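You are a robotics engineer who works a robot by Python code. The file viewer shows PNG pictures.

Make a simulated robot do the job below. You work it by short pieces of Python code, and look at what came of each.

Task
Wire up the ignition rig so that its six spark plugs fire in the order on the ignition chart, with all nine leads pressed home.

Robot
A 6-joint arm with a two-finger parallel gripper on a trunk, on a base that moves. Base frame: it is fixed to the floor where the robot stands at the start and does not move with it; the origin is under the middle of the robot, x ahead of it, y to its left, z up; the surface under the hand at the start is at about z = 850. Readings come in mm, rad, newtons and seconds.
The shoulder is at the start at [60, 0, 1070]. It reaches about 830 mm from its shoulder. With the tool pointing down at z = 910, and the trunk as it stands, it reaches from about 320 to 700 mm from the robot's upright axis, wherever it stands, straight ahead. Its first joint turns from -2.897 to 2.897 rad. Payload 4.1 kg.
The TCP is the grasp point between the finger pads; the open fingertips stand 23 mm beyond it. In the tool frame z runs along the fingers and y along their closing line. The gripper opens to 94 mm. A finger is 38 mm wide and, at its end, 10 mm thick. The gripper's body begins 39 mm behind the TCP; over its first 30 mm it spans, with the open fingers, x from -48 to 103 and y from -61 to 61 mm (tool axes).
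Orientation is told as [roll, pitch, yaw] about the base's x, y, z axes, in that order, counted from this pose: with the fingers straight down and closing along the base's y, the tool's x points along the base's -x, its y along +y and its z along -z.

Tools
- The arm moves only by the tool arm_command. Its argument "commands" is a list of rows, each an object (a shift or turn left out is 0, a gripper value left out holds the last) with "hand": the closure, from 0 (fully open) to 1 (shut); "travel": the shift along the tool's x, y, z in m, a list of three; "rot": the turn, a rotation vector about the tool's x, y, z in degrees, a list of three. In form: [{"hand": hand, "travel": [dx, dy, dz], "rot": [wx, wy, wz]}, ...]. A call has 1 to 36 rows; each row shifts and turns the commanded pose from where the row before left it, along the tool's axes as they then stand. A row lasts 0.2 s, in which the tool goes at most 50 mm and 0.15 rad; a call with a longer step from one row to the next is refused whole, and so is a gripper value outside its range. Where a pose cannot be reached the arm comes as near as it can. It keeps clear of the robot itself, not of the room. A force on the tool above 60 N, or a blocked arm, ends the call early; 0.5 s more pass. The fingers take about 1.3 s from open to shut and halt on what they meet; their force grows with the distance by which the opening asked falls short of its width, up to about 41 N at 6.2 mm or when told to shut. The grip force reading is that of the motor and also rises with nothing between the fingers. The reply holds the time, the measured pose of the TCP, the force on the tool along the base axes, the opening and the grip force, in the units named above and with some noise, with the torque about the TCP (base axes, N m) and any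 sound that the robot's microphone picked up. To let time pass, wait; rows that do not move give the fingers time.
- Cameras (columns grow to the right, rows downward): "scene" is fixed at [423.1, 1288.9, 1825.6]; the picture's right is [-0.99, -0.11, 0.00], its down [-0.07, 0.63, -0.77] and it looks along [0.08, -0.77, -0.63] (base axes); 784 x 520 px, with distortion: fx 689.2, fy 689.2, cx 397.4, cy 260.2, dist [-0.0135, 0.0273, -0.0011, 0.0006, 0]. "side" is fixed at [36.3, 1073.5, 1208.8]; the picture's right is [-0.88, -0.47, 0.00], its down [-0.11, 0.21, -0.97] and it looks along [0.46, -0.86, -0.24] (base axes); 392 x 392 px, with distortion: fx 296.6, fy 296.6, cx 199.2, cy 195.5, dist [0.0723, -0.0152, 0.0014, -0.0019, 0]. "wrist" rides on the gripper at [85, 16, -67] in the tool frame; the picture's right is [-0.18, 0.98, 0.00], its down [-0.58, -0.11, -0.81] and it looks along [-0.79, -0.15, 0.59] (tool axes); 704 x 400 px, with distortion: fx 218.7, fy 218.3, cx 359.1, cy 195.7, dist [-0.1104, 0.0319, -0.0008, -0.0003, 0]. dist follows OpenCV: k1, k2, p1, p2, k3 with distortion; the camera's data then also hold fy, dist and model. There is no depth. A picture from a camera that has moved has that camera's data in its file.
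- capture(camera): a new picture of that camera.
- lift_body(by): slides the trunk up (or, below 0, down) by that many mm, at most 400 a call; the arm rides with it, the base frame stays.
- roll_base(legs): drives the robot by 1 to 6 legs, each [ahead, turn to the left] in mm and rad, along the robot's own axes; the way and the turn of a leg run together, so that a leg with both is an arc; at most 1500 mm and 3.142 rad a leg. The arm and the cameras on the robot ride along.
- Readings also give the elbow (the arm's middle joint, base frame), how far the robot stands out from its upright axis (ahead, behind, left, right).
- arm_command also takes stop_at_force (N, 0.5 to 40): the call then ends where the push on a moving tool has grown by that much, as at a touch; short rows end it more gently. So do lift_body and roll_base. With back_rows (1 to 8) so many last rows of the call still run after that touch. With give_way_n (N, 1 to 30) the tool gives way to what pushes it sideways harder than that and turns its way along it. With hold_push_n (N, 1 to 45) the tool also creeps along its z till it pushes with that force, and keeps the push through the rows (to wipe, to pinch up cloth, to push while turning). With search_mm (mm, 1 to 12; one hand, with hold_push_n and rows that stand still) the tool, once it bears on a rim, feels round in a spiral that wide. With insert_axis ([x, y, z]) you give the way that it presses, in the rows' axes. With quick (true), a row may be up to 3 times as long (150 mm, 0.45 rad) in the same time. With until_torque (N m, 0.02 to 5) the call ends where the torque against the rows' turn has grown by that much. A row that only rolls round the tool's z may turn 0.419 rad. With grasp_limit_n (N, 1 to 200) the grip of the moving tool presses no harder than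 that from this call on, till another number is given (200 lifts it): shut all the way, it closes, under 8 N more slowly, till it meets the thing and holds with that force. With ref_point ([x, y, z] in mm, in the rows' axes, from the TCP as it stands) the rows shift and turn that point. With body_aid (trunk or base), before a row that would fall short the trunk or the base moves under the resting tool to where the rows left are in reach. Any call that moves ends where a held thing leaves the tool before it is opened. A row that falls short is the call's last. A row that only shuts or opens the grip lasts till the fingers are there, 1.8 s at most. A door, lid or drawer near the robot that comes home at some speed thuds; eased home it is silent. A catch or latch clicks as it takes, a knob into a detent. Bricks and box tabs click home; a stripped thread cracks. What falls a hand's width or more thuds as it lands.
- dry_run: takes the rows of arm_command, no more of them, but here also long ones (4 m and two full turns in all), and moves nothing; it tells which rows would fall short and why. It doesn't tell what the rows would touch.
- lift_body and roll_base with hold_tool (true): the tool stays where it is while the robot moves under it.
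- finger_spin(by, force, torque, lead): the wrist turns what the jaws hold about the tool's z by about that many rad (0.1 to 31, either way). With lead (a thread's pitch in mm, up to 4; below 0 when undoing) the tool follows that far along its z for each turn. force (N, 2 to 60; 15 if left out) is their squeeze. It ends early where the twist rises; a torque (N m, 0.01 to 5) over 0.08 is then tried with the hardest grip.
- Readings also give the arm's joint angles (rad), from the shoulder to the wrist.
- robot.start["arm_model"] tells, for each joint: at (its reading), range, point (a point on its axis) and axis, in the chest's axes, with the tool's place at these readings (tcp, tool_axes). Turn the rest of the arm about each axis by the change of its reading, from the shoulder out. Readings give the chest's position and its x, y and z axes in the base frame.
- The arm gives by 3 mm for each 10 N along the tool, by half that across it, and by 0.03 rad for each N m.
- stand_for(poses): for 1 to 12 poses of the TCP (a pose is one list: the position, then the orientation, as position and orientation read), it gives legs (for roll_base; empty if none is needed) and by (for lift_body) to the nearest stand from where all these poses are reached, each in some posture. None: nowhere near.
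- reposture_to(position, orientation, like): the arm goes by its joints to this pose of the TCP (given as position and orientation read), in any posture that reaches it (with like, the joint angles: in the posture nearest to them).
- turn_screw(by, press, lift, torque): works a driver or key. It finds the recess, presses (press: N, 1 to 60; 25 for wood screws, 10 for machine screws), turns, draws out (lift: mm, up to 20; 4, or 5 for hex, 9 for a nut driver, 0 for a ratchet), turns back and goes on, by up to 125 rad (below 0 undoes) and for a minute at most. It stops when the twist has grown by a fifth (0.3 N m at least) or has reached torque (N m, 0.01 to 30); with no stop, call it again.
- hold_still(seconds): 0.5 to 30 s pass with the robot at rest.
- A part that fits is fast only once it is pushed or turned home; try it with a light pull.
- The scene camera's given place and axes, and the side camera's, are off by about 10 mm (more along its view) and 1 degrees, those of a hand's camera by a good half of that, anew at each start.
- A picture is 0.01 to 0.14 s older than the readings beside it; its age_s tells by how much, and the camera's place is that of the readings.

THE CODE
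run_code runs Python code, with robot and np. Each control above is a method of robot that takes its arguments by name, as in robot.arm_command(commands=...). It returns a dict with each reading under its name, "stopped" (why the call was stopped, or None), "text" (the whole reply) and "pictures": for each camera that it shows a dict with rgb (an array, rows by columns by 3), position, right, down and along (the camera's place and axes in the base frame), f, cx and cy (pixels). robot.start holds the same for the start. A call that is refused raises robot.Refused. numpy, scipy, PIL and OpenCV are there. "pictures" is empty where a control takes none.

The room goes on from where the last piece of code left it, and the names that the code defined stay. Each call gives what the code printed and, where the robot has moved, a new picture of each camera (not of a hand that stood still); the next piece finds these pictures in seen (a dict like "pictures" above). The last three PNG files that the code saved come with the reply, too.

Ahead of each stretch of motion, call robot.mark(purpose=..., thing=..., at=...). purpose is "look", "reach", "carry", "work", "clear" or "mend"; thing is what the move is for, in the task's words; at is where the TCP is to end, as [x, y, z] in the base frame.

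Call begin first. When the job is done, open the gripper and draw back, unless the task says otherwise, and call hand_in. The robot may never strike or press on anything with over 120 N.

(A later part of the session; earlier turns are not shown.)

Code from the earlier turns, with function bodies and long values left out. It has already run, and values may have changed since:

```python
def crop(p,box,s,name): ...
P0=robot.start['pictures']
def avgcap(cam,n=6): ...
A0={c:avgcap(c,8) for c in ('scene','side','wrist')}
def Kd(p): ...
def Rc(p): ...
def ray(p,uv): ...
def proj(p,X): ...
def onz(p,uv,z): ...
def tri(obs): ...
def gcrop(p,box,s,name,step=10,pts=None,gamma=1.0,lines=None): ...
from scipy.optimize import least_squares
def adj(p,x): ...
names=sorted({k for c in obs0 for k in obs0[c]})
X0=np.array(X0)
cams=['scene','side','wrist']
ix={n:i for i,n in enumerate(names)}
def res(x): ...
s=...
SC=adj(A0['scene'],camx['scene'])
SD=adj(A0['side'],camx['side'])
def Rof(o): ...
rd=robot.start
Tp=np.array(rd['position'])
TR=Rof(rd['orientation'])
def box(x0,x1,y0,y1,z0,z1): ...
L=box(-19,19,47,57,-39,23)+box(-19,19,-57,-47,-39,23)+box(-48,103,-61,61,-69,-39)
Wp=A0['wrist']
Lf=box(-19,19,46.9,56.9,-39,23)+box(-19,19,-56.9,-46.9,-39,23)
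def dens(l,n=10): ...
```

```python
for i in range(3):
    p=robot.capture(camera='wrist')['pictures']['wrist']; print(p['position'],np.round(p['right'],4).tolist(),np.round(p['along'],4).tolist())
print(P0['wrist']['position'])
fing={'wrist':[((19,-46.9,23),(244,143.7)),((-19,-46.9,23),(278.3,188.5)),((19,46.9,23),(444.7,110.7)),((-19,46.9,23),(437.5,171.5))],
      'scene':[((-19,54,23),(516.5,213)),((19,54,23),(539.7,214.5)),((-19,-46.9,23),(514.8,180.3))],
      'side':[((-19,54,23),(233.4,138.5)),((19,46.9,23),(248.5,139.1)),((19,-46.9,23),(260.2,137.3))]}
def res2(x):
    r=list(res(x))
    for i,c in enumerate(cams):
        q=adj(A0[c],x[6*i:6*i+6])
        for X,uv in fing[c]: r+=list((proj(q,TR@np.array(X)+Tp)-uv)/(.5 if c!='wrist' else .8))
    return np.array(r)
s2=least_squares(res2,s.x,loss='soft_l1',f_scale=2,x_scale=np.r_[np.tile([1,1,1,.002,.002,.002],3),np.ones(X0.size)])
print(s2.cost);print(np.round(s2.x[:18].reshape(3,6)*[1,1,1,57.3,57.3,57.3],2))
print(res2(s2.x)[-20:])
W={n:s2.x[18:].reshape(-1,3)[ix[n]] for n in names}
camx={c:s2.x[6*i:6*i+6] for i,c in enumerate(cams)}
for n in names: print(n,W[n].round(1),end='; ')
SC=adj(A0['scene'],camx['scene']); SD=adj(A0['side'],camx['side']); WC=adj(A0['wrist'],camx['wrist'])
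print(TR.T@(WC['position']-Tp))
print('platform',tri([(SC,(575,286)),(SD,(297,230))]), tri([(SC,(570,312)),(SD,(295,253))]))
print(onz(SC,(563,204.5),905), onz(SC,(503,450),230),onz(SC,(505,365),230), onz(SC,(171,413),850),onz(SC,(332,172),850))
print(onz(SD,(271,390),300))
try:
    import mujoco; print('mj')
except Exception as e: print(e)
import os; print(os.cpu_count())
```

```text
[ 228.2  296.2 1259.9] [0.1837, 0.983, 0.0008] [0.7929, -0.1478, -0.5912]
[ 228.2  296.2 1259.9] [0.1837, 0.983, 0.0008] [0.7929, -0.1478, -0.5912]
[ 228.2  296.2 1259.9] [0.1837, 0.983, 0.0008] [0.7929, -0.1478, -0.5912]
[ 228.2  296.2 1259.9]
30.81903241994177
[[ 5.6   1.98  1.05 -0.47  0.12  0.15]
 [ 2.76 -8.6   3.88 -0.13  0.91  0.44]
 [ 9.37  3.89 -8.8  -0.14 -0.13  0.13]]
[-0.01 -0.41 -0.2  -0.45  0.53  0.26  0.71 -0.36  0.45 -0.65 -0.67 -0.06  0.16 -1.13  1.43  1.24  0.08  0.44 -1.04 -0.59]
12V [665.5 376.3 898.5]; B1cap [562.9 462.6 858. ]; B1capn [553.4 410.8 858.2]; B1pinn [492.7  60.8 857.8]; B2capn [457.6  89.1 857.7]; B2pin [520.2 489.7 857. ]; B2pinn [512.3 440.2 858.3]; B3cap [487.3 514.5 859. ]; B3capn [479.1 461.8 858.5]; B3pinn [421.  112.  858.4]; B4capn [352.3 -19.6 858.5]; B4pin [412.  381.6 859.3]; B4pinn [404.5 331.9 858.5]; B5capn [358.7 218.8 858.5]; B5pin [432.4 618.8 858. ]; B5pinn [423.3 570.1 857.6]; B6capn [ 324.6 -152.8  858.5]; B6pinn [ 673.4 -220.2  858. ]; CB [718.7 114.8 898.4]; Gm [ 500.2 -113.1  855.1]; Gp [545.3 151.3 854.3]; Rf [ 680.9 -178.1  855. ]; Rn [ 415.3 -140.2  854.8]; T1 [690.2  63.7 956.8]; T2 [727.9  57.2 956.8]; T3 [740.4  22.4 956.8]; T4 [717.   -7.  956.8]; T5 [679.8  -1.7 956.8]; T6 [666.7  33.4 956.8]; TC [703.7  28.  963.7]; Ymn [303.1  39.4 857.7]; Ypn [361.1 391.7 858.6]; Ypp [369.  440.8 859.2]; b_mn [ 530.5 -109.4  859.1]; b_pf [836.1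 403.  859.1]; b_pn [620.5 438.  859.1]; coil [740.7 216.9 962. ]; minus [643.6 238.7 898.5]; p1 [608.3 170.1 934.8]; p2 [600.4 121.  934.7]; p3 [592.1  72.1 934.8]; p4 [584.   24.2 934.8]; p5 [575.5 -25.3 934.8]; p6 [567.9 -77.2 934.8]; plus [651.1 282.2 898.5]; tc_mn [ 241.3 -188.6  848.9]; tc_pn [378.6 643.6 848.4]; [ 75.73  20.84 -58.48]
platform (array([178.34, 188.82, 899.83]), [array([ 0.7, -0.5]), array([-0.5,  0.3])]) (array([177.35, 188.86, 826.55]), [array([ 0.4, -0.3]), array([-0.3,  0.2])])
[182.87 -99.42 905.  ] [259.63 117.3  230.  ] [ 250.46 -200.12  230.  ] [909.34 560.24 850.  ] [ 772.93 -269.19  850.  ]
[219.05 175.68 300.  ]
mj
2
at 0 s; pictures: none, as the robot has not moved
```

```python
lib=r'''
import numpy as np, cv2
from scipy.spatial.transform import Rotation as Rot
from scipy.interpolate import PchipInterpolator, CubicSpline
AM=robot.start['arm_model']; JI=[0,1,3,4,5,6]
AX=np.array(AM['axis'])[JI]; AX/=np.linalg.norm(AX,axis=1)[:,None]; PT=np.array(AM['point'])[JI]; Q0=np.array(AM['at'])[JI]; QR=np.array(AM['range'])[JI]
TCP0=np.array(AM['tcp']); TA0=np.array(AM['tool_axes']).T
def rodr(a,t):
    K=np.array([[0,-a[2],a[1]],[a[2],0,-a[0]],[-a[1],a[0],0]]); return np.eye(3)+np.sin(t)*K+(1-np.cos(t))*K@K
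class S: pass
def fk(q,full=False):
    R=S.cR.copy(); t=S.cp.copy(); ax=[];pt=[]
    for i in range(6):
        ax.append(R@AX[i]); pt.append(R@PT[i]+t)
        Ri=rodr(AX[i],q[i]-Q0[i]); t=t+R@(PT[i]-Ri@PT[i]); R=R@Ri
    p=R@TCP0+t; R=R@TA0
    return (p,R,np.array(ax),np.array(pt)) if full else (p,R)
def ik(p,R,q,it=60,lim=True):
    q=np.array(q,float)
    for k in range(it):
        pp,RR,ax,pt=fk(q,True)
        e=np.r_[p-pp,200*Rot.from_matrix(R@RR.T).as_rotvec()]
        if np.linalg.norm(e)<.02: break
        J=np.r_[np.cross(ax,pp-pt).T,200*ax.T]
        d=np.linalg.solve(J.T@J+4*np.eye(6),J.T@e); m=np.abs(d).max()
        q+=d*min(1,.3/m)
        if lim: q=np.clip(q,QR[:,0],QR[:,1])
    return q,np.linalg.norm(e)
def upd(r):
    S.r=r; S.p=np.array(r['position'],float); S.R=Rof(r['orientation']); S.q=np.array(r['joint angles'])[JI]
    S.cp=np.array(r['chest position'],float); S.cR=np.array(r['chest axes'],float).T; S.gap=r['finger_gap']; S.F=np.array(r['wrist_force'])
def unit(v): v=np.array(v,float); return v/np.linalg.norm(v)
ZH=np.array([0,0,1.])
def Rgrasp(a,h,al):
    # a: connector axis (to its tip), h: side the hand is on, al: angle of a from tool z toward tool +x (deg)
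    a=unit(a); h=unit(np.array(h,float)-a*np.dot(a,h)); t=np.radians(al); sg=np.sign(al)
    at=np.array([np.sin(t),0,np.cos(t)]); ht=sg*np.array([np.cos(t),0,-np.sin(t)])
    return np.c_[a,h,np.cross(a,h)]@np.c_[at,ht,np.cross(at,ht)].T
def az(d): return np.array([np.cos(np.radians(d)),np.sin(np.radians(d)),0])
def rv(R): return Rot.from_matrix(R).as_rotvec()
def Rv(v): return Rot.from_rotvec(v).as_matrix()
def path(wps,ref=(0,0,0),v=36,w=.115,acc=3.0,p0=None,R0_=None):
    # smooth path of the point ref (tool frame) through waypoints (pos of ref, R); returns TCP poses, one a row
    ref=np.array(ref,float); p0=S.cmdp if p0 is None else p0; Ra=S.cmdR if R0_ is None else R0_
    P=np.array([p0+Ra@ref]+[np.array(x[0],float) for x in wps]); Rs=[Ra]+[x[1] for x in wps]
    Qs=[Rot.from_matrix(R).as_quat() for R in Rs]
    for i in range(1,len(Qs)):
        if Qs[i]@Qs[i-1]<0: Qs[i]=-Qs[i]
    d=[max(np.linalg.norm(P[i+1]-P[i])/v,np.linalg.norm(rv(Rs[i].T@Rs[i+1]))/w,1e-3)**.75 for i in range(len(wps))]
    t=np.r_[0,np.cumsum(d)]; tt=np.linspace(0,t[-1],600)
    fp=PchipInterpolator(t,P); fq=PchipInterpolator(t,np.array(Qs))
    RR=Rot.from_quat(fq(tt)); PP=fp(tt)-RR.apply(ref)
    ds=np.maximum(np.linalg.norm(np.diff(PP,axis=0),axis=1)/v,(RR[:-1].inv()*RR[1:]).magnitude()/w)+1e-9
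    s=np.r_[0,np.cumsum(ds)]; L=s[-1]
    n=1
    while True:
        k=np.arange(n)+.5; sp=np.minimum(1,np.minimum(k,n-k)/acc)
        if sp.sum()>=L: break
        n+=1
    ss=np.cumsum(sp)/sp.sum()*L; ti=np.interp(ss,s,tt)
    Ro=Rot.from_quat(fq(ti)); return list(zip(fp(ti)-Ro.apply(ref),Ro.as_matrix()))
def torows(poses,hand=None,p0=None,R0_=None):
    p=S.cmdp if p0 is None else p0; R=S.cmdR if R0_ is None else R0_; rows=[]
    for i,(pp,RR) in enumerate(poses):
        r={'travel':(R.T@(pp-p)/1000).tolist(),'rot':np.degrees(rv(R.T@RR)).tolist()}
        h=hand[i] if isinstance(hand,(list,np.ndarray)) else hand
        if h is not None: r['hand']=float(h)
        rows.append(r); p,R=pp,RR
    return rows
def hgap(g): return 1-g/94.
# ---- clearance model
def bpts(x0,x1,y0,y1,z0,z1,st=5):
    g=[np.linspace(a,b,max(2,int(abs(b-a)/st)+1)) for a,b in((x0,x1),(y0,y1),(z0,z1))]
    X=np.stack(np.meshgrid(*g,indexing='ij'),-1); m=np.ones(X.shape[:3],bool); m[1:-1,1:-1,1:-1]=False
    return X[m]
def hand_pts(g):
    h=g/2; o={}
    o['finger']=np.r_[bpts(-19,19,h,h+10,5,23,3),bpts(-19,19,-h-10,-h,5,23,3),bpts(-19,19,h,h+14,-39,5),bpts(-19,19,-h-14,-h,-39,5)]
    o['body']=np.r_[bpts(-28,28,-46,46,-97,-39),bpts(-48,-28,-20,20,-85,-47),bpts(-33,33,-33,33,-150,-97,8)]
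    c=bpts(-12,12,-14,14,-12,12,4); Rm=np.array([[-.79,-.15,.59],[-.18,.98,0],[-.58,-.11,-.81]])
    o['cam']=np.r_[c@Rm+np.array([85,16,-67])-10*Rm[0],np.linspace([30,5,-100],[85,16,-80],10)]
    return o
def sbox(P,lo,hi):
    q=np.maximum(np.array(lo)-P,P-np.array(hi)); return np.linalg.norm(np.maximum(q,0),axis=1)+np.minimum(q.max(1),0)
def scyl(P,c,r,z0,z1):
    q=np.c_[np.linalg.norm(P[:,:2]-np.array(c)[:2],axis=1)-r,np.maximum(z0-P[:,2],P[:,2]-z1)]
    return np.linalg.norm(np.maximum(q,0),axis=1)+np.minimum(q.max(1),0)
def rig(X): return (np.array(X,float)-S.o)@S.Rr
def unrig(X): return np.array(X,float)@S.Rr.T+S.o
def envd(P):
    Q=rig(P); w={k:rig(v) for k,v in W.items()}; o={}
    o['table']=sbox(Q,(w['tc_pn'][0],w['tc_mn'][1],820),(130,w['tc_pn'][1],S.zt))
    o['wall']=135-Q[:,0]
    o['board']=sbox(Q,(w['b_pn'][0],w['b_mn'][1],840),(w['b_pf'][0],w['b_pn'][1],w['b_pn'][2]))
    u=w['p3'][0]; o['rail']=sbox(Q,(u-18,w['p6'][1]-23,850),(u+18,w['p1'][1]+23,891))
    for i in range(1,7):
        c=w['p%d'%i]; o['p%d'%i]=scyl(Q,c,6,880,c[2]) if 'p%d'%i not in S.done else scyl(Q,c,9,880,c[2]+28)
    for k in ['T1','T2','T3','T4','T5','T6','TC','coil']:
        c=w[k]; o[k]=scyl(Q,c,11,900,c[2])
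        if k in S.done: o[k+'boot']=scyl(Q,c,8,900,c[2]+36)
    o['cap']=scyl(Q,w['TC'],57,850,w['T1'][2]-17); o['coilb']=scyl(Q,w['coil'],27,850,w['coil'][2]-20)
    for k in ['12V','plus','minus','CB']:
        c=w[k]; o[k]=sbox(Q,(c[0]-23,c[1]-18,850),(c[0]+13,c[1]+18,c[2]))
        if k in S.done: o[k+'plug']=scyl(Q,c,5.5,890,c[2]+28)
    return o
def clear(p,R,g,q=None):
    out=[]; H={k:v@R.T+p for k,v in hand_pts(g).items()}
    for k,P in H.items():
        d={e:x.min() for e,x in envd(P).items()}; e=min(d,key=d.get); out.append((round(d[e],1),k,e))
    if q is not None:
        _,_,ax,pt=fk(q,True); wc=pt[4]
        P=np.r_[np.linspace(wc-25*ax[4],wc+25*ax[4],5),np.linspace(wc,pt[2],8)]
        d={e:x.min()-46 for e,x in envd(P).items()}; e=min(d,key=d.get); out.append((round(d[e],1),'arm',e))
    return out
def check(poses,g,q=None,verbose=True):
    q=S.q if q is None else q; worst={}; Q=[]; E=0; dq=0
    for i,(p,R) in enumerate(poses):
        qn,e=ik(p,R,q); dq=max(dq,np.abs(qn-q).max()); q=qn; Q.append(q); E=max(E,e)
        for d,k,en in clear(p,R,g[i] if isinstance(g,(list,np.ndarray)) else g,q):
            if k not in worst or d<worst[k][0]: worst[k]=(float(d),en,i)
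    Q=np.array(Q)
    if verbose: print('rows',len(poses),'ikerr %.1f'%E,'max dq %.2f'%dq,'qmin',Q.min(0),'qmax',Q.max(0),'end',Q[-1],worst)
    return Q,E,worst
'''
exec(lib)
upd(robot.start); S.cmdp=S.p.copy(); S.cmdR=S.R.copy(); S.done=set(); S.zt=850.
def setrig():
    d=np.polyfit([W['p%d'%i][1] for i in range(1,7)],[W['p%d'%i][0] for i in range(1,7)],1)[0]
    S.v=unit([d,1,0]); S.u=np.cross(S.v,ZH); S.Rr=np.c_[S.u,S.v,ZH]; S.o=W['TC']*[1,1,0]
setrig(); print(np.degrees(np.arctan2(S.u[1],S.u[0])))
print(fk(S.q)[0],S.p)
for n in names: print(n,rig(W[n]).round(1),end='; ')
print()
# connector sizes from the wrist picture
def L_(a,b,z): return np.linalg.norm(onz(WC,a,z)-onz(WC,b,z))
print('pin boot len',L_((432.3,31),(456.3,31.3),858),'pin',L_((456.3,31.3),(464.3,31.3),858),'cyl',L_((438.5,31),(456.3,31.3),858))
d=np.linalg.norm(W['Ypn']-WC['position']); 
def dia(a,b,X): return np.arccos(ray(WC,a)@ray(WC,b))*np.linalg.norm(X-WC['position'])
print('dia boot',dia((446,25.3),(446,37),W['Ypn']+[3,22,0]),'pin',dia((460,28.3),(460,34.2),W['Ypp']),'cable',dia((420,27.8),(420,33.5),W['Ypn']),'cap',dia((480,89.8),(480,99.3),W['B3cap']-[4,25,0]))
print('cap len',L_((465.3,94.2),(492,94.7),859),'green',L_((313.5,141),(325.3,141),855),dia((321,138.6),(321,143.5),W['Gp']))
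```

```text
-9.368625690424405
[ 312.47  280.65 1194.39] [ 313.3  279.3 1192.6]
12V [-94.4 337.4 898.5]; B1cap [-209.7  405.9  858. ]; B1capn [-210.6  353.2  858.2]; B1pinn [-213.5   -2.   857.8]; B2capn [-252.7   20.2  857.7]; B2pin [-256.2  425.7  857. ]; B2pinn [-255.9  375.6  858.3]; B3cap [-292.8  444.8  859. ]; B3capn [-292.2  391.4  858.5]; B3pinn [-292.6   36.9  858.4]; B4capn [-339.  -104.2  858.5]; B4pin [-345.4  301.4  859.3]; B4pinn [-344.7  251.1  858.5]; B5capn [-371.5  132.1  858.5]; B5pin [-363.9  538.7  858. ]; B5pinn [-364.9  489.2  857.6]; B6capn [-344.6 -240.1  858.5]; B6pinn [  10.5 -249.8  858. ]; CB [  0.7  88.1 898.4]; Gm [-177.8 -172.3  855.1]; Gp [-176.3   95.8  854.3]; Rf [  11.  -207.1  855. ]; Rn [-257.1 -212.9  854.8]; T1 [-19.1  33.  956.8]; T2 [ 19.1  32.7 956.8]; T3 [ 37.1   0.4 956.8]; T4 [ 18.8 -32.3 956.8]; T5 [-18.7 -33.2 956.8]; T6 [-37.4  -0.7 956.8]; TC [  0.    0.  963.7]; Ymn [-397.1  -54.   857.7]; Ypn [-397.2  303.1  858.6]; Ypp [-397.5  352.8  859.2]; b_mn [-148.5 -163.8  859.1]; b_pf [ 69.6 391.5 859.1]; b_pn [-148.8  390.9  859.1]; coil [  5.7 192.4 962. ]; minus [-93.6 198.1 898.5]; p1 [-117.3  124.7  934.8]; p2 [-117.    74.9  934.7]; p3 [-117.3   25.3  934.8]; p4 [-117.5  -23.2  934.8]; p5 [-117.8  -73.5  934.8]; p6 [-116.8 -125.9  934.8]; plus [-93.3 242.2 898.5]; tc_mn [-421.  -289.   848.9]; tc_pn [-421.   554.5  848.4]; 
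pin boot len 37.8222970947265 pin 12.652171365050323 cyl 28.114391012437654
dia boot 15.650998325182993 pin 7.941267766028698 cable 7.6641676797197205 cap 17.337424359508113
cap len 53.49856288691314 green 27.364025651792307 11.146977704462643
at 0 s; pictures: none, as the robot has not moved
```

```python
def toolray(p,uv): return TR.T@(p['position']-Tp), TR.T@ray(p,uv)
def hit(p,uv,axis,val):
    o,d=toolray(p,uv); return o+d*(val-o[axis])/d[axis]
gcrop(WC,(90,180,610,400),2.8,'a.png',step=20,gamma=.6)
for uv in [(174,260),(512,238),(141,332),(543,329)]: print(uv,hit(WC,uv,2,-39),hit(WC,uv,0,28),hit(WC,uv,0,25))
L=box(-28,28,-46,46,-97,-39)+box(-48,-28,-20,20,-85,-47)
Rm=np.array([[-.79,-.15,.59],[-.18,.98,0],[-.58,-.11,-.81]])
L+=[l@Rm+np.array([85,16,-67])-10*Rm[0] for l in box(-12,12,-14,14,-12,12)]
gcrop(SC,(495,120,620,200),10,'b.png',step=0,gamma=.55,lines=[proj(SC,l@TR.T+Tp) for l in L])
gcrop(SD,(222,75,302,125),15,'c.png',step=0,gamma=.55,lines=[proj(SD,l@TR.T+Tp) for l in L])
```

```text
(174, 260) [ 27.52 -43.24 -39.  ] [ 28.   -42.61 -39.19] [ 25.   -46.6  -37.98]
(512, 238) [ 27.66  46.44 -39.  ] [ 28.    46.26 -39.14] [ 25.    47.86 -37.92]
(141, 332) [-640.23 -917.63  -39.  ] [ 28.   -41.72 -57.18] [ 25.   -45.65 -57.1 ]
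(543, 329) [-485.58  307.95  -39.  ] [ 28.    45.26 -56.82] [ 25.    46.79 -56.72]
at 0 s; pictures: a.png, b.png, c.png
```

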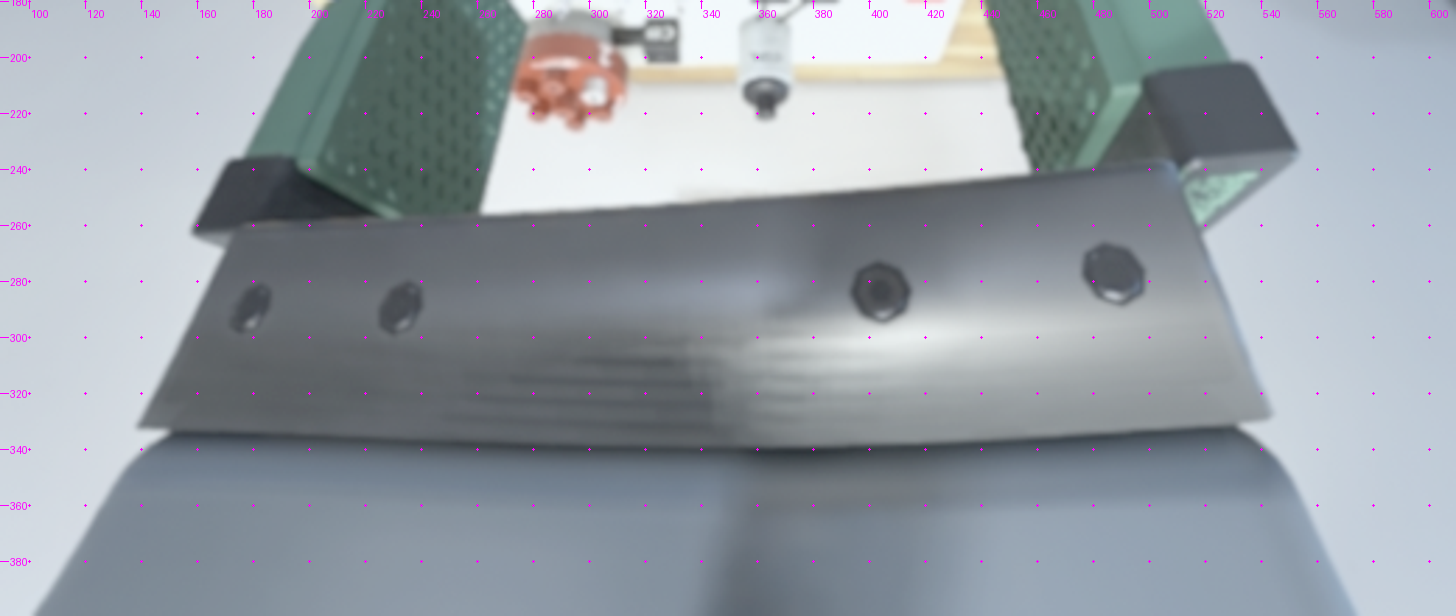

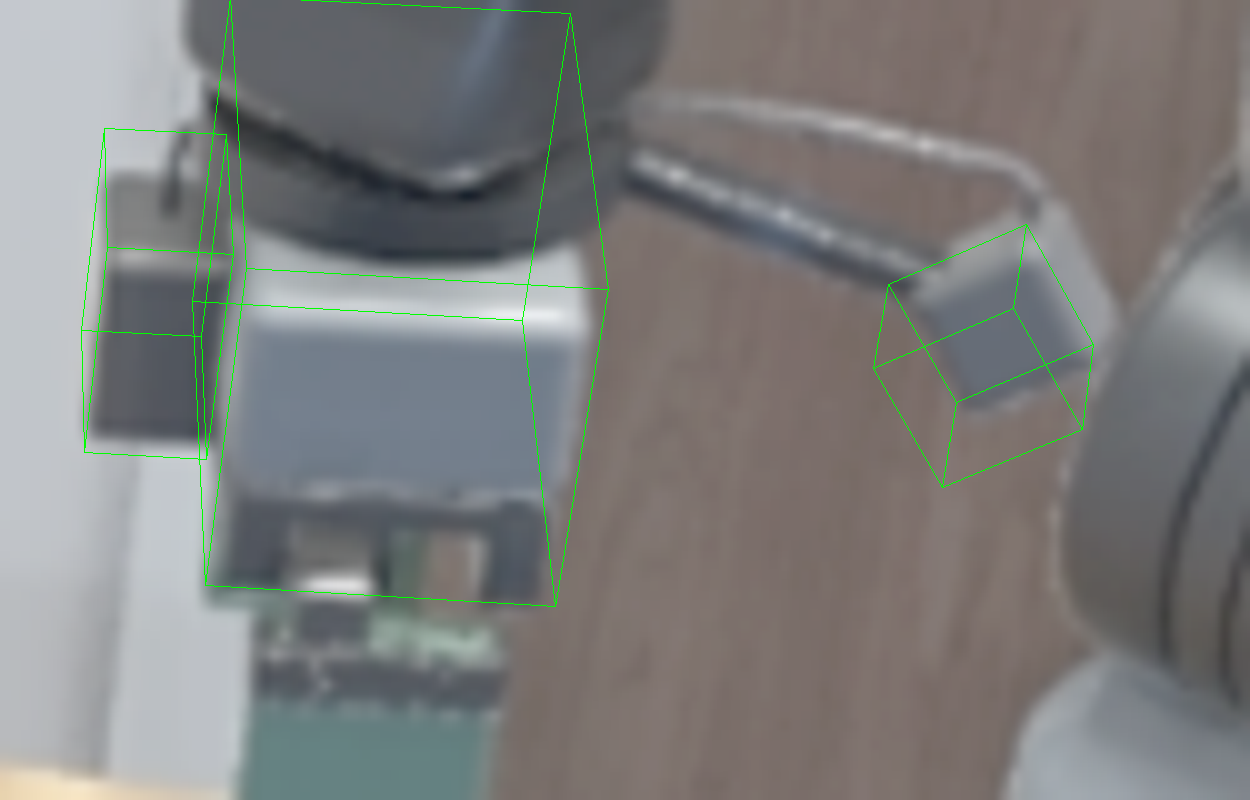

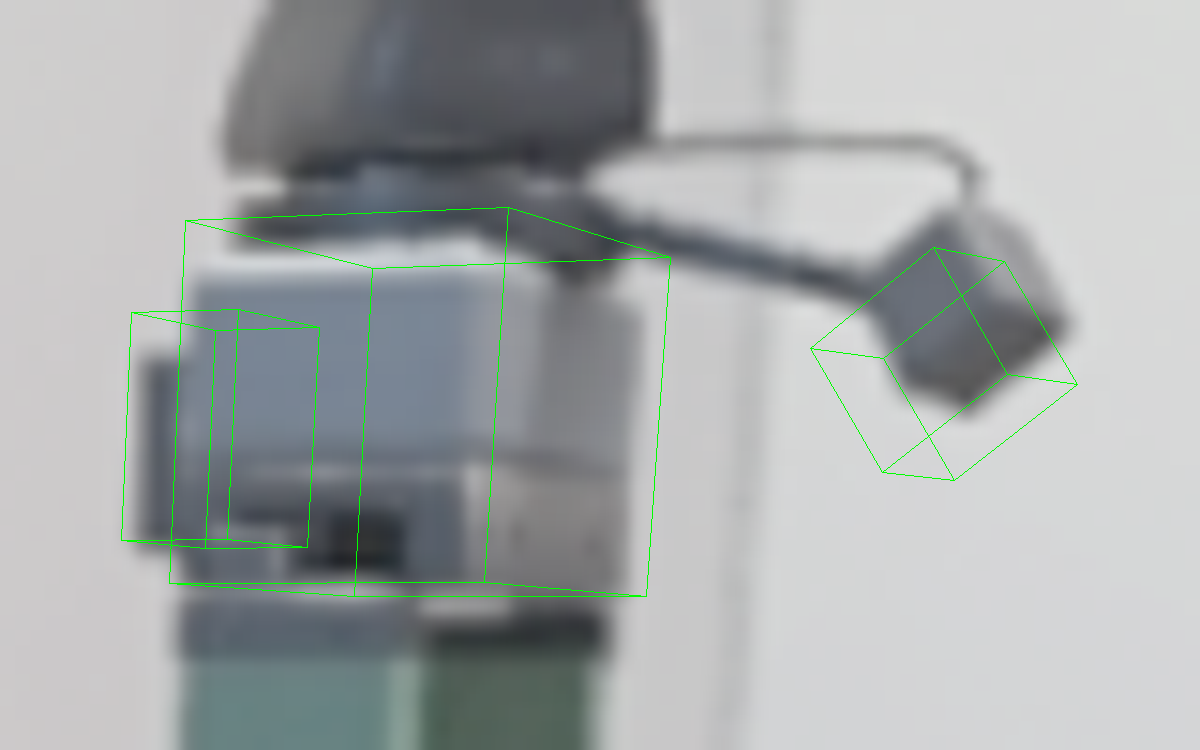

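```python
def hand_pts(g):
    h=g/2; o={}
    o['finger']=np.r_[bpts(-19,19,h,h+10,5,23,3),bpts(-19,19,-h-10,-h,5,23,3),bpts(-19,19,h,h+14,-39,5),bpts(-19,19,-h-14,-h,-39,5)]
    o['body']=np.r_[bpts(-27,27,-45,45,-90,-39),bpts(-48,-27,-17,17,-80,-45),bpts(-33,33,-33,33,-150,-90,8)]
    c=bpts(-12,12,-12,12,-12,12,4); Rm=np.array([[-.79,-.15,.59],[-.18,.98,0],[-.58,-.11,-.81]])
    o['cam']=np.r_[c@Rm+np.array([85,16,-67])-13*Rm[0],np.linspace([30,5,-100],[85,16,-80],10)]
    return o
def axes_t(al):
    t=np.radians(al); return np.array([np.sin(t),0,np.cos(t)]), np.sign(al)*np.array([np.cos(t),0,-np.sin(t)])
def face_ref(al,r,c,m):
    at,ht=axes_t(al); C=np.array([[19,0,23],[-19,0,23.]])
    return ((C@at).max()+m)*at+((C@ht).min()+r-c)*ht
def rdir(deg): # from -u toward +v
    return -S.u*np.cos(np.radians(deg))+S.v*np.sin(np.radians(deg))
al=28; ref=face_ref(al,5.25,.5,.3); print(ref)
a=unit(S.v+S.u*np.tan(np.radians(8)))
Rg=Rgrasp(a,ZH,al)
gc=W['Gp']+S.v*(-4); face=gc+a*17.5-2*S.u; face[2]=855.25
print(clear(face-Rg@ref,Rg,26))
ps=path([(face+[0,0,50]-8*S.u,Rg)],ref)
Q,E,w=check(ps,list(np.linspace(94,26,len(ps))))
print(Q[::3])
print(robot.dry_run(commands=torows(ps))['text'])
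for hd in (0,35,45,55,65):
    Ri=Rgrasp(-ZH,rdir(hd),al); p=W['CB']-Ri@ref
    q,e=ik(p,Ri,Q[-1]); print(hd,q,e,clear(p,Ri,16,q))
```

```text
[-6.29  0.   36.79]
[(np.float64(0.5), 'finger', 'table'), (np.float64(5.3), 'body', 'rail'), (np.float64(58.8), 'cam', 'p2')]
rows 22 ikerr 0.0 max dq 0.09 qmin [-0.82  0.01  1.72  0.01  1.    0.59] qmax [0.03 0.7  1.98 1.54 1.41 0.83] end [0.03 0.7  1.93 1.54 1.02 0.59] {'finger': (29.9, 'rail', 21), 'body': (26.6, 'p3', 21), 'cam': (98.6, 'p3', 21), 'arm': (63.6, 'p5', 21)}
[[-0.82  0.01  1.72  0.01  1.41  0.83]
 [-0.65  0.04  1.79  0.17  1.29  0.83]
 [-0.47  0.1   1.86  0.39  1.17  0.8 ]
 [-0.31  0.19  1.92  0.62  1.08  0.76]
 [-0.18  0.3   1.96  0.88  1.02  0.71]
 [-0.08  0.44  1.98  1.14  1.    0.65]
 [-0.    0.6   1.96  1.41  1.    0.6 ]
 [ 0.03  0.7   1.93  1.54  1.02  0.59]]
every row is in reach
0 [-0.23  0.9   1.24 -0.34  0.57  0.65] 0.0008397270556580339 [(np.float64(3.3), 'finger', 'CB'), (np.float64(11.6), 'body', 'T1'), (np.float64(8.3), 'cam', 'p1'), (np.float64(96.8), 'arm', 'p1')]
35 [-0.31  1.07  0.93 -0.53  0.97  1.35] 9.666125823309756e-05 [(np.float64(3.3), 'finger', 'CB'), (np.float64(19.0), 'body', 'coilb'), (np.float64(37.0), 'cam', 'minus'), (np.float64(97.3), 'arm', 'p1')]
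45 [-0.32  1.16  0.75 -0.52  1.13  1.47] 0.0010050758705944108 [(np.float64(2.1), 'finger', 'CB'), (np.float64(9.7), 'body', 'coilb'), (np.float64(36.0), 'cam', 'minus'), (np.float64(92.6), 'arm', 'coil')]
55 [-0.33  1.31  0.47 -0.5   1.34  1.56] 0.005704647986364371 [(np.float64(1.1), 'finger', 'CB'), (np.float64(7.8), 'body', 'coilb'), (np.float64(31.5), 'cam', 'coilb'), (np.float64(83.4), 'arm', 'coil')]
65 [-0.33  1.35  0.39 -0.48  1.45  1.7 ] 15.1392247592552 [(np.float64(1.9), 'finger', 'CB'), (np.float64(7.8), 'body', 'coilb'), (np.float64(15.0), 'cam', 'coilb'), (np.float64(82.2), 'arm', 'coil')]
at 0 s; pictures: scene, wrist, side
```

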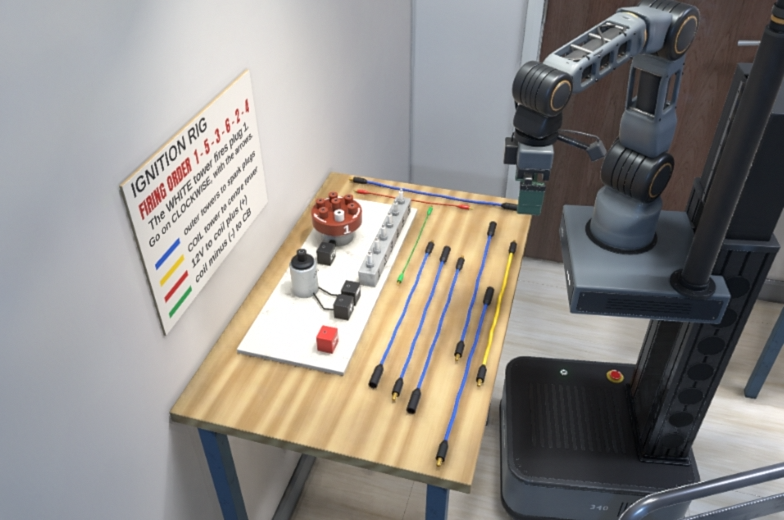

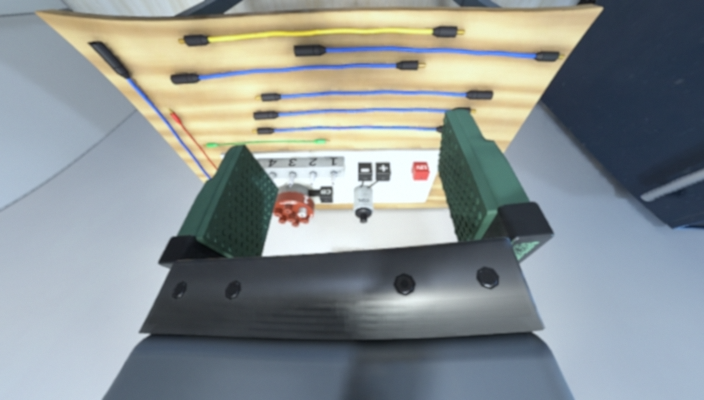

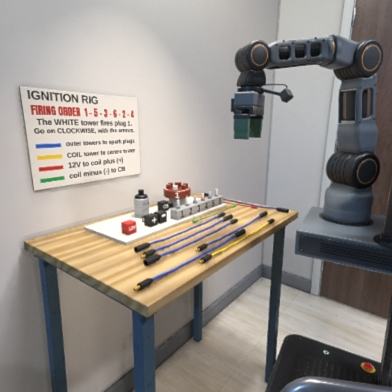

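```python
LOG=[]
def go(poses,hand=None,show=True,**kw):
    rows=torows(poses,hand); r=None
    for i in range(0,len(rows),36):
        r=robot.arm_command(commands=rows[i:i+36],**kw); upd(r); LOG.append(r)
        if r['stopped']: break
    if r['stopped'] or 'hold_push_n' in kw: S.cmdp,S.cmdR=S.p.copy(),S.R.copy()
    else: S.cmdp,S.cmdR=poses[-1][0].copy(),poses[-1][1].copy()
    if show:
        ex=[l for l in r['text'].split('\n') if l.split(':')[0] not in ('elbow','robot x, y, heading','stands out','chest position','chest axes','position','orientation','joint angles','t','wrist_force','moment','finger_gap','gripper_force','trunk travel left (down, up)')]
        print('t',r['t'],'p',S.p,'err',S.p-poses[-1][0],np.round(np.degrees(rv(S.R@poses[-1][1].T)),2),'F',S.F,'M',r['moment'],'gap',S.gap,'gf',r['gripper_force'],'q',S.q,'cz',S.cp[2],'|',r['stopped'],ex)
    return r
robot.mark(purpose='reach',thing='green lead',at=(face-Rg@ref).tolist())
n=len(ps); r=go(ps,[hgap(g) for g in np.interp(range(n),[0,n*.7],[94,27])])
print(r['text']); print(r['pictures'].keys())
```

```text
t 4.9 p [531.8 136.1 930. ] err [ 0.56 -1.36  1.93] [-0.05 -0.15  0.09] F [ 0.3  0.4 -0.2] M [-0.03, -0.04, 0.01] gap 27.3 gf 0.1 q [0.03 0.69 1.93 1.54 1.01 0.59] cz 1070.9 | None ["joints allow a turn about the tool's z of: [2.269, -3.491]"]
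t: 4.9
position: [531.8, 136.1, 930.0]
orientation: [0.006, 1.082, -1.867]
wrist_force: [0.3, 0.4, -0.2]
moment: [-0.03, -0.04, 0.01]
finger_gap: 27.3
gripper_force: 0.1
joint angles: [0.028, 0.691, 0.0, 1.934, 1.543, 1.014, 0.592]
elbow: [284.9, -6.7, 1288.4]
joints allow a turn about the tool's z of: [2.269, -3.491]
trunk travel left (down, up): [-500.0, 90.0]
robot x, y, heading: [-0.1, -2.7, -0.002]
stands out: [571.0, 255.0, 276.0, 268.0]
chest position: [-0.5, 1.0, 1070.9]
chest axes: [[1.0, 0.0, 0.0001], [0.0, 1.0, -0.0001], [-0.0001, 0.0001, 1.0]]
dict_keys([])
at 5 s; pictures: scene, wrist, side
```

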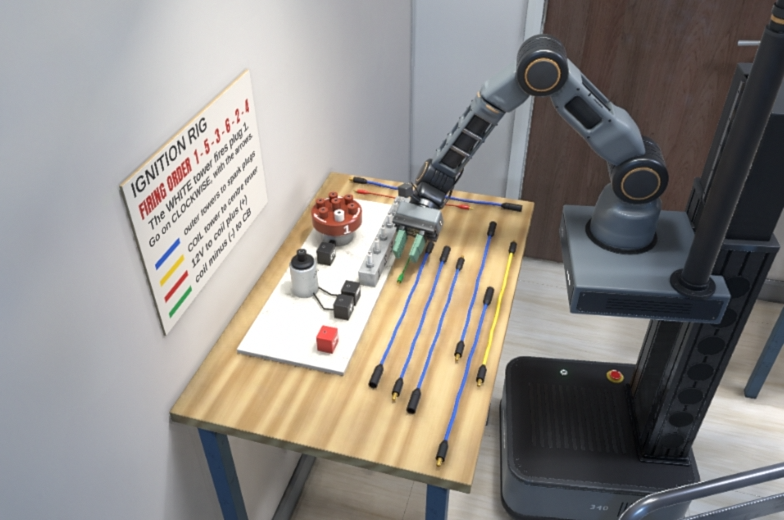

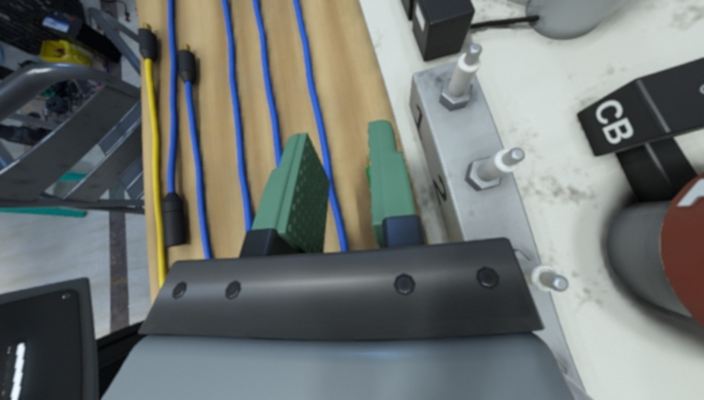

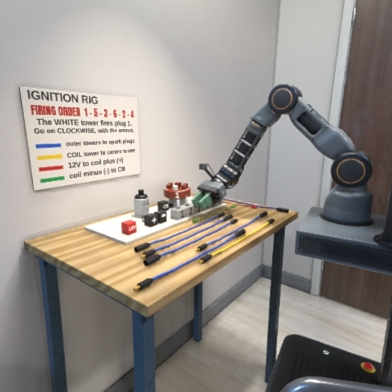

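```python
V={}
def snap(name,cams=('wrist','scene','side'),n=4):
    V[name]={c:avgcap(c,n) for c in cams}; V[name]['p']=S.p.copy(); V[name]['R']=S.R.copy(); V[name]['gap']=S.gap
    return V[name]
V['0']={**A0,'p':Tp,'R':TR,'gap':93.8}
v=snap('1')
print(S.R.T@(v['wrist']['position']-S.p), np.round(S.R.T@Rc(v['wrist']),4).tolist(), np.round(TR.T@Rc(A0['wrist']),4).tolist())
def wcam(p): # calibrated wrist camera
    q=dict(p); R=Rc(p); q['position']=np.array(p['position'])+R@S.wx[:3]; q['right'],q['down'],q['along']=(R@Rv(S.wx[3:])).T; return q
R_=Rc(A0['wrist']); S.wx=np.r_[R_.T@camx['wrist'][:3],R_.T@camx['wrist'][3:]]
c=wcam(v['wrist']); ks=[k for k in W if (W[k]-c['position'])@c['along']>30]
pts=proj(c,np.array([W[k] for k in ks])); print({k:p.round(1).tolist() for k,p in zip(ks,pts) if 0<p[0]<704 and 0<p[1]<400})
gcrop(c,(350,0,704,310),4,'a.png',step=20,pts=pts)
gcrop(c,(125,0,345,260),5,'b.png',step=20,pts=pts)
gcrop(v['scene'],(360,190,450,295),10,'c.png')
```

```text
[ 84.42  16.68 -66.05] [[-0.1847, -0.5808, -0.7928], [0.9828, -0.1113, -0.1474], [-0.0027, -0.8064, 0.5914]] [[-0.1837, -0.581, -0.7929], [0.983, -0.1084, -0.1483], [0.0003, -0.8066, 0.5911]]
{'B1pinn': [355.4, 320.3], 'B2capn': [301.1, 299.2], 'B3pinn': [253.0, 286.0], 'B4pin': [182.3, 45.9], 'B4pinn': [185.3, 84.1], 'B5capn': [169.7, 197.8], 'Gp': [374.5, 183.4], 'Ypn': [145.4, 60.7], 'Ypp': [142.5, 24.9], 'p1': [471.1, 55.4], 'p2': [512.2, 159.1], 'p3': [552.0, 284.5]}
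at 5 s; pictures: a.png, b.png, c.png
```

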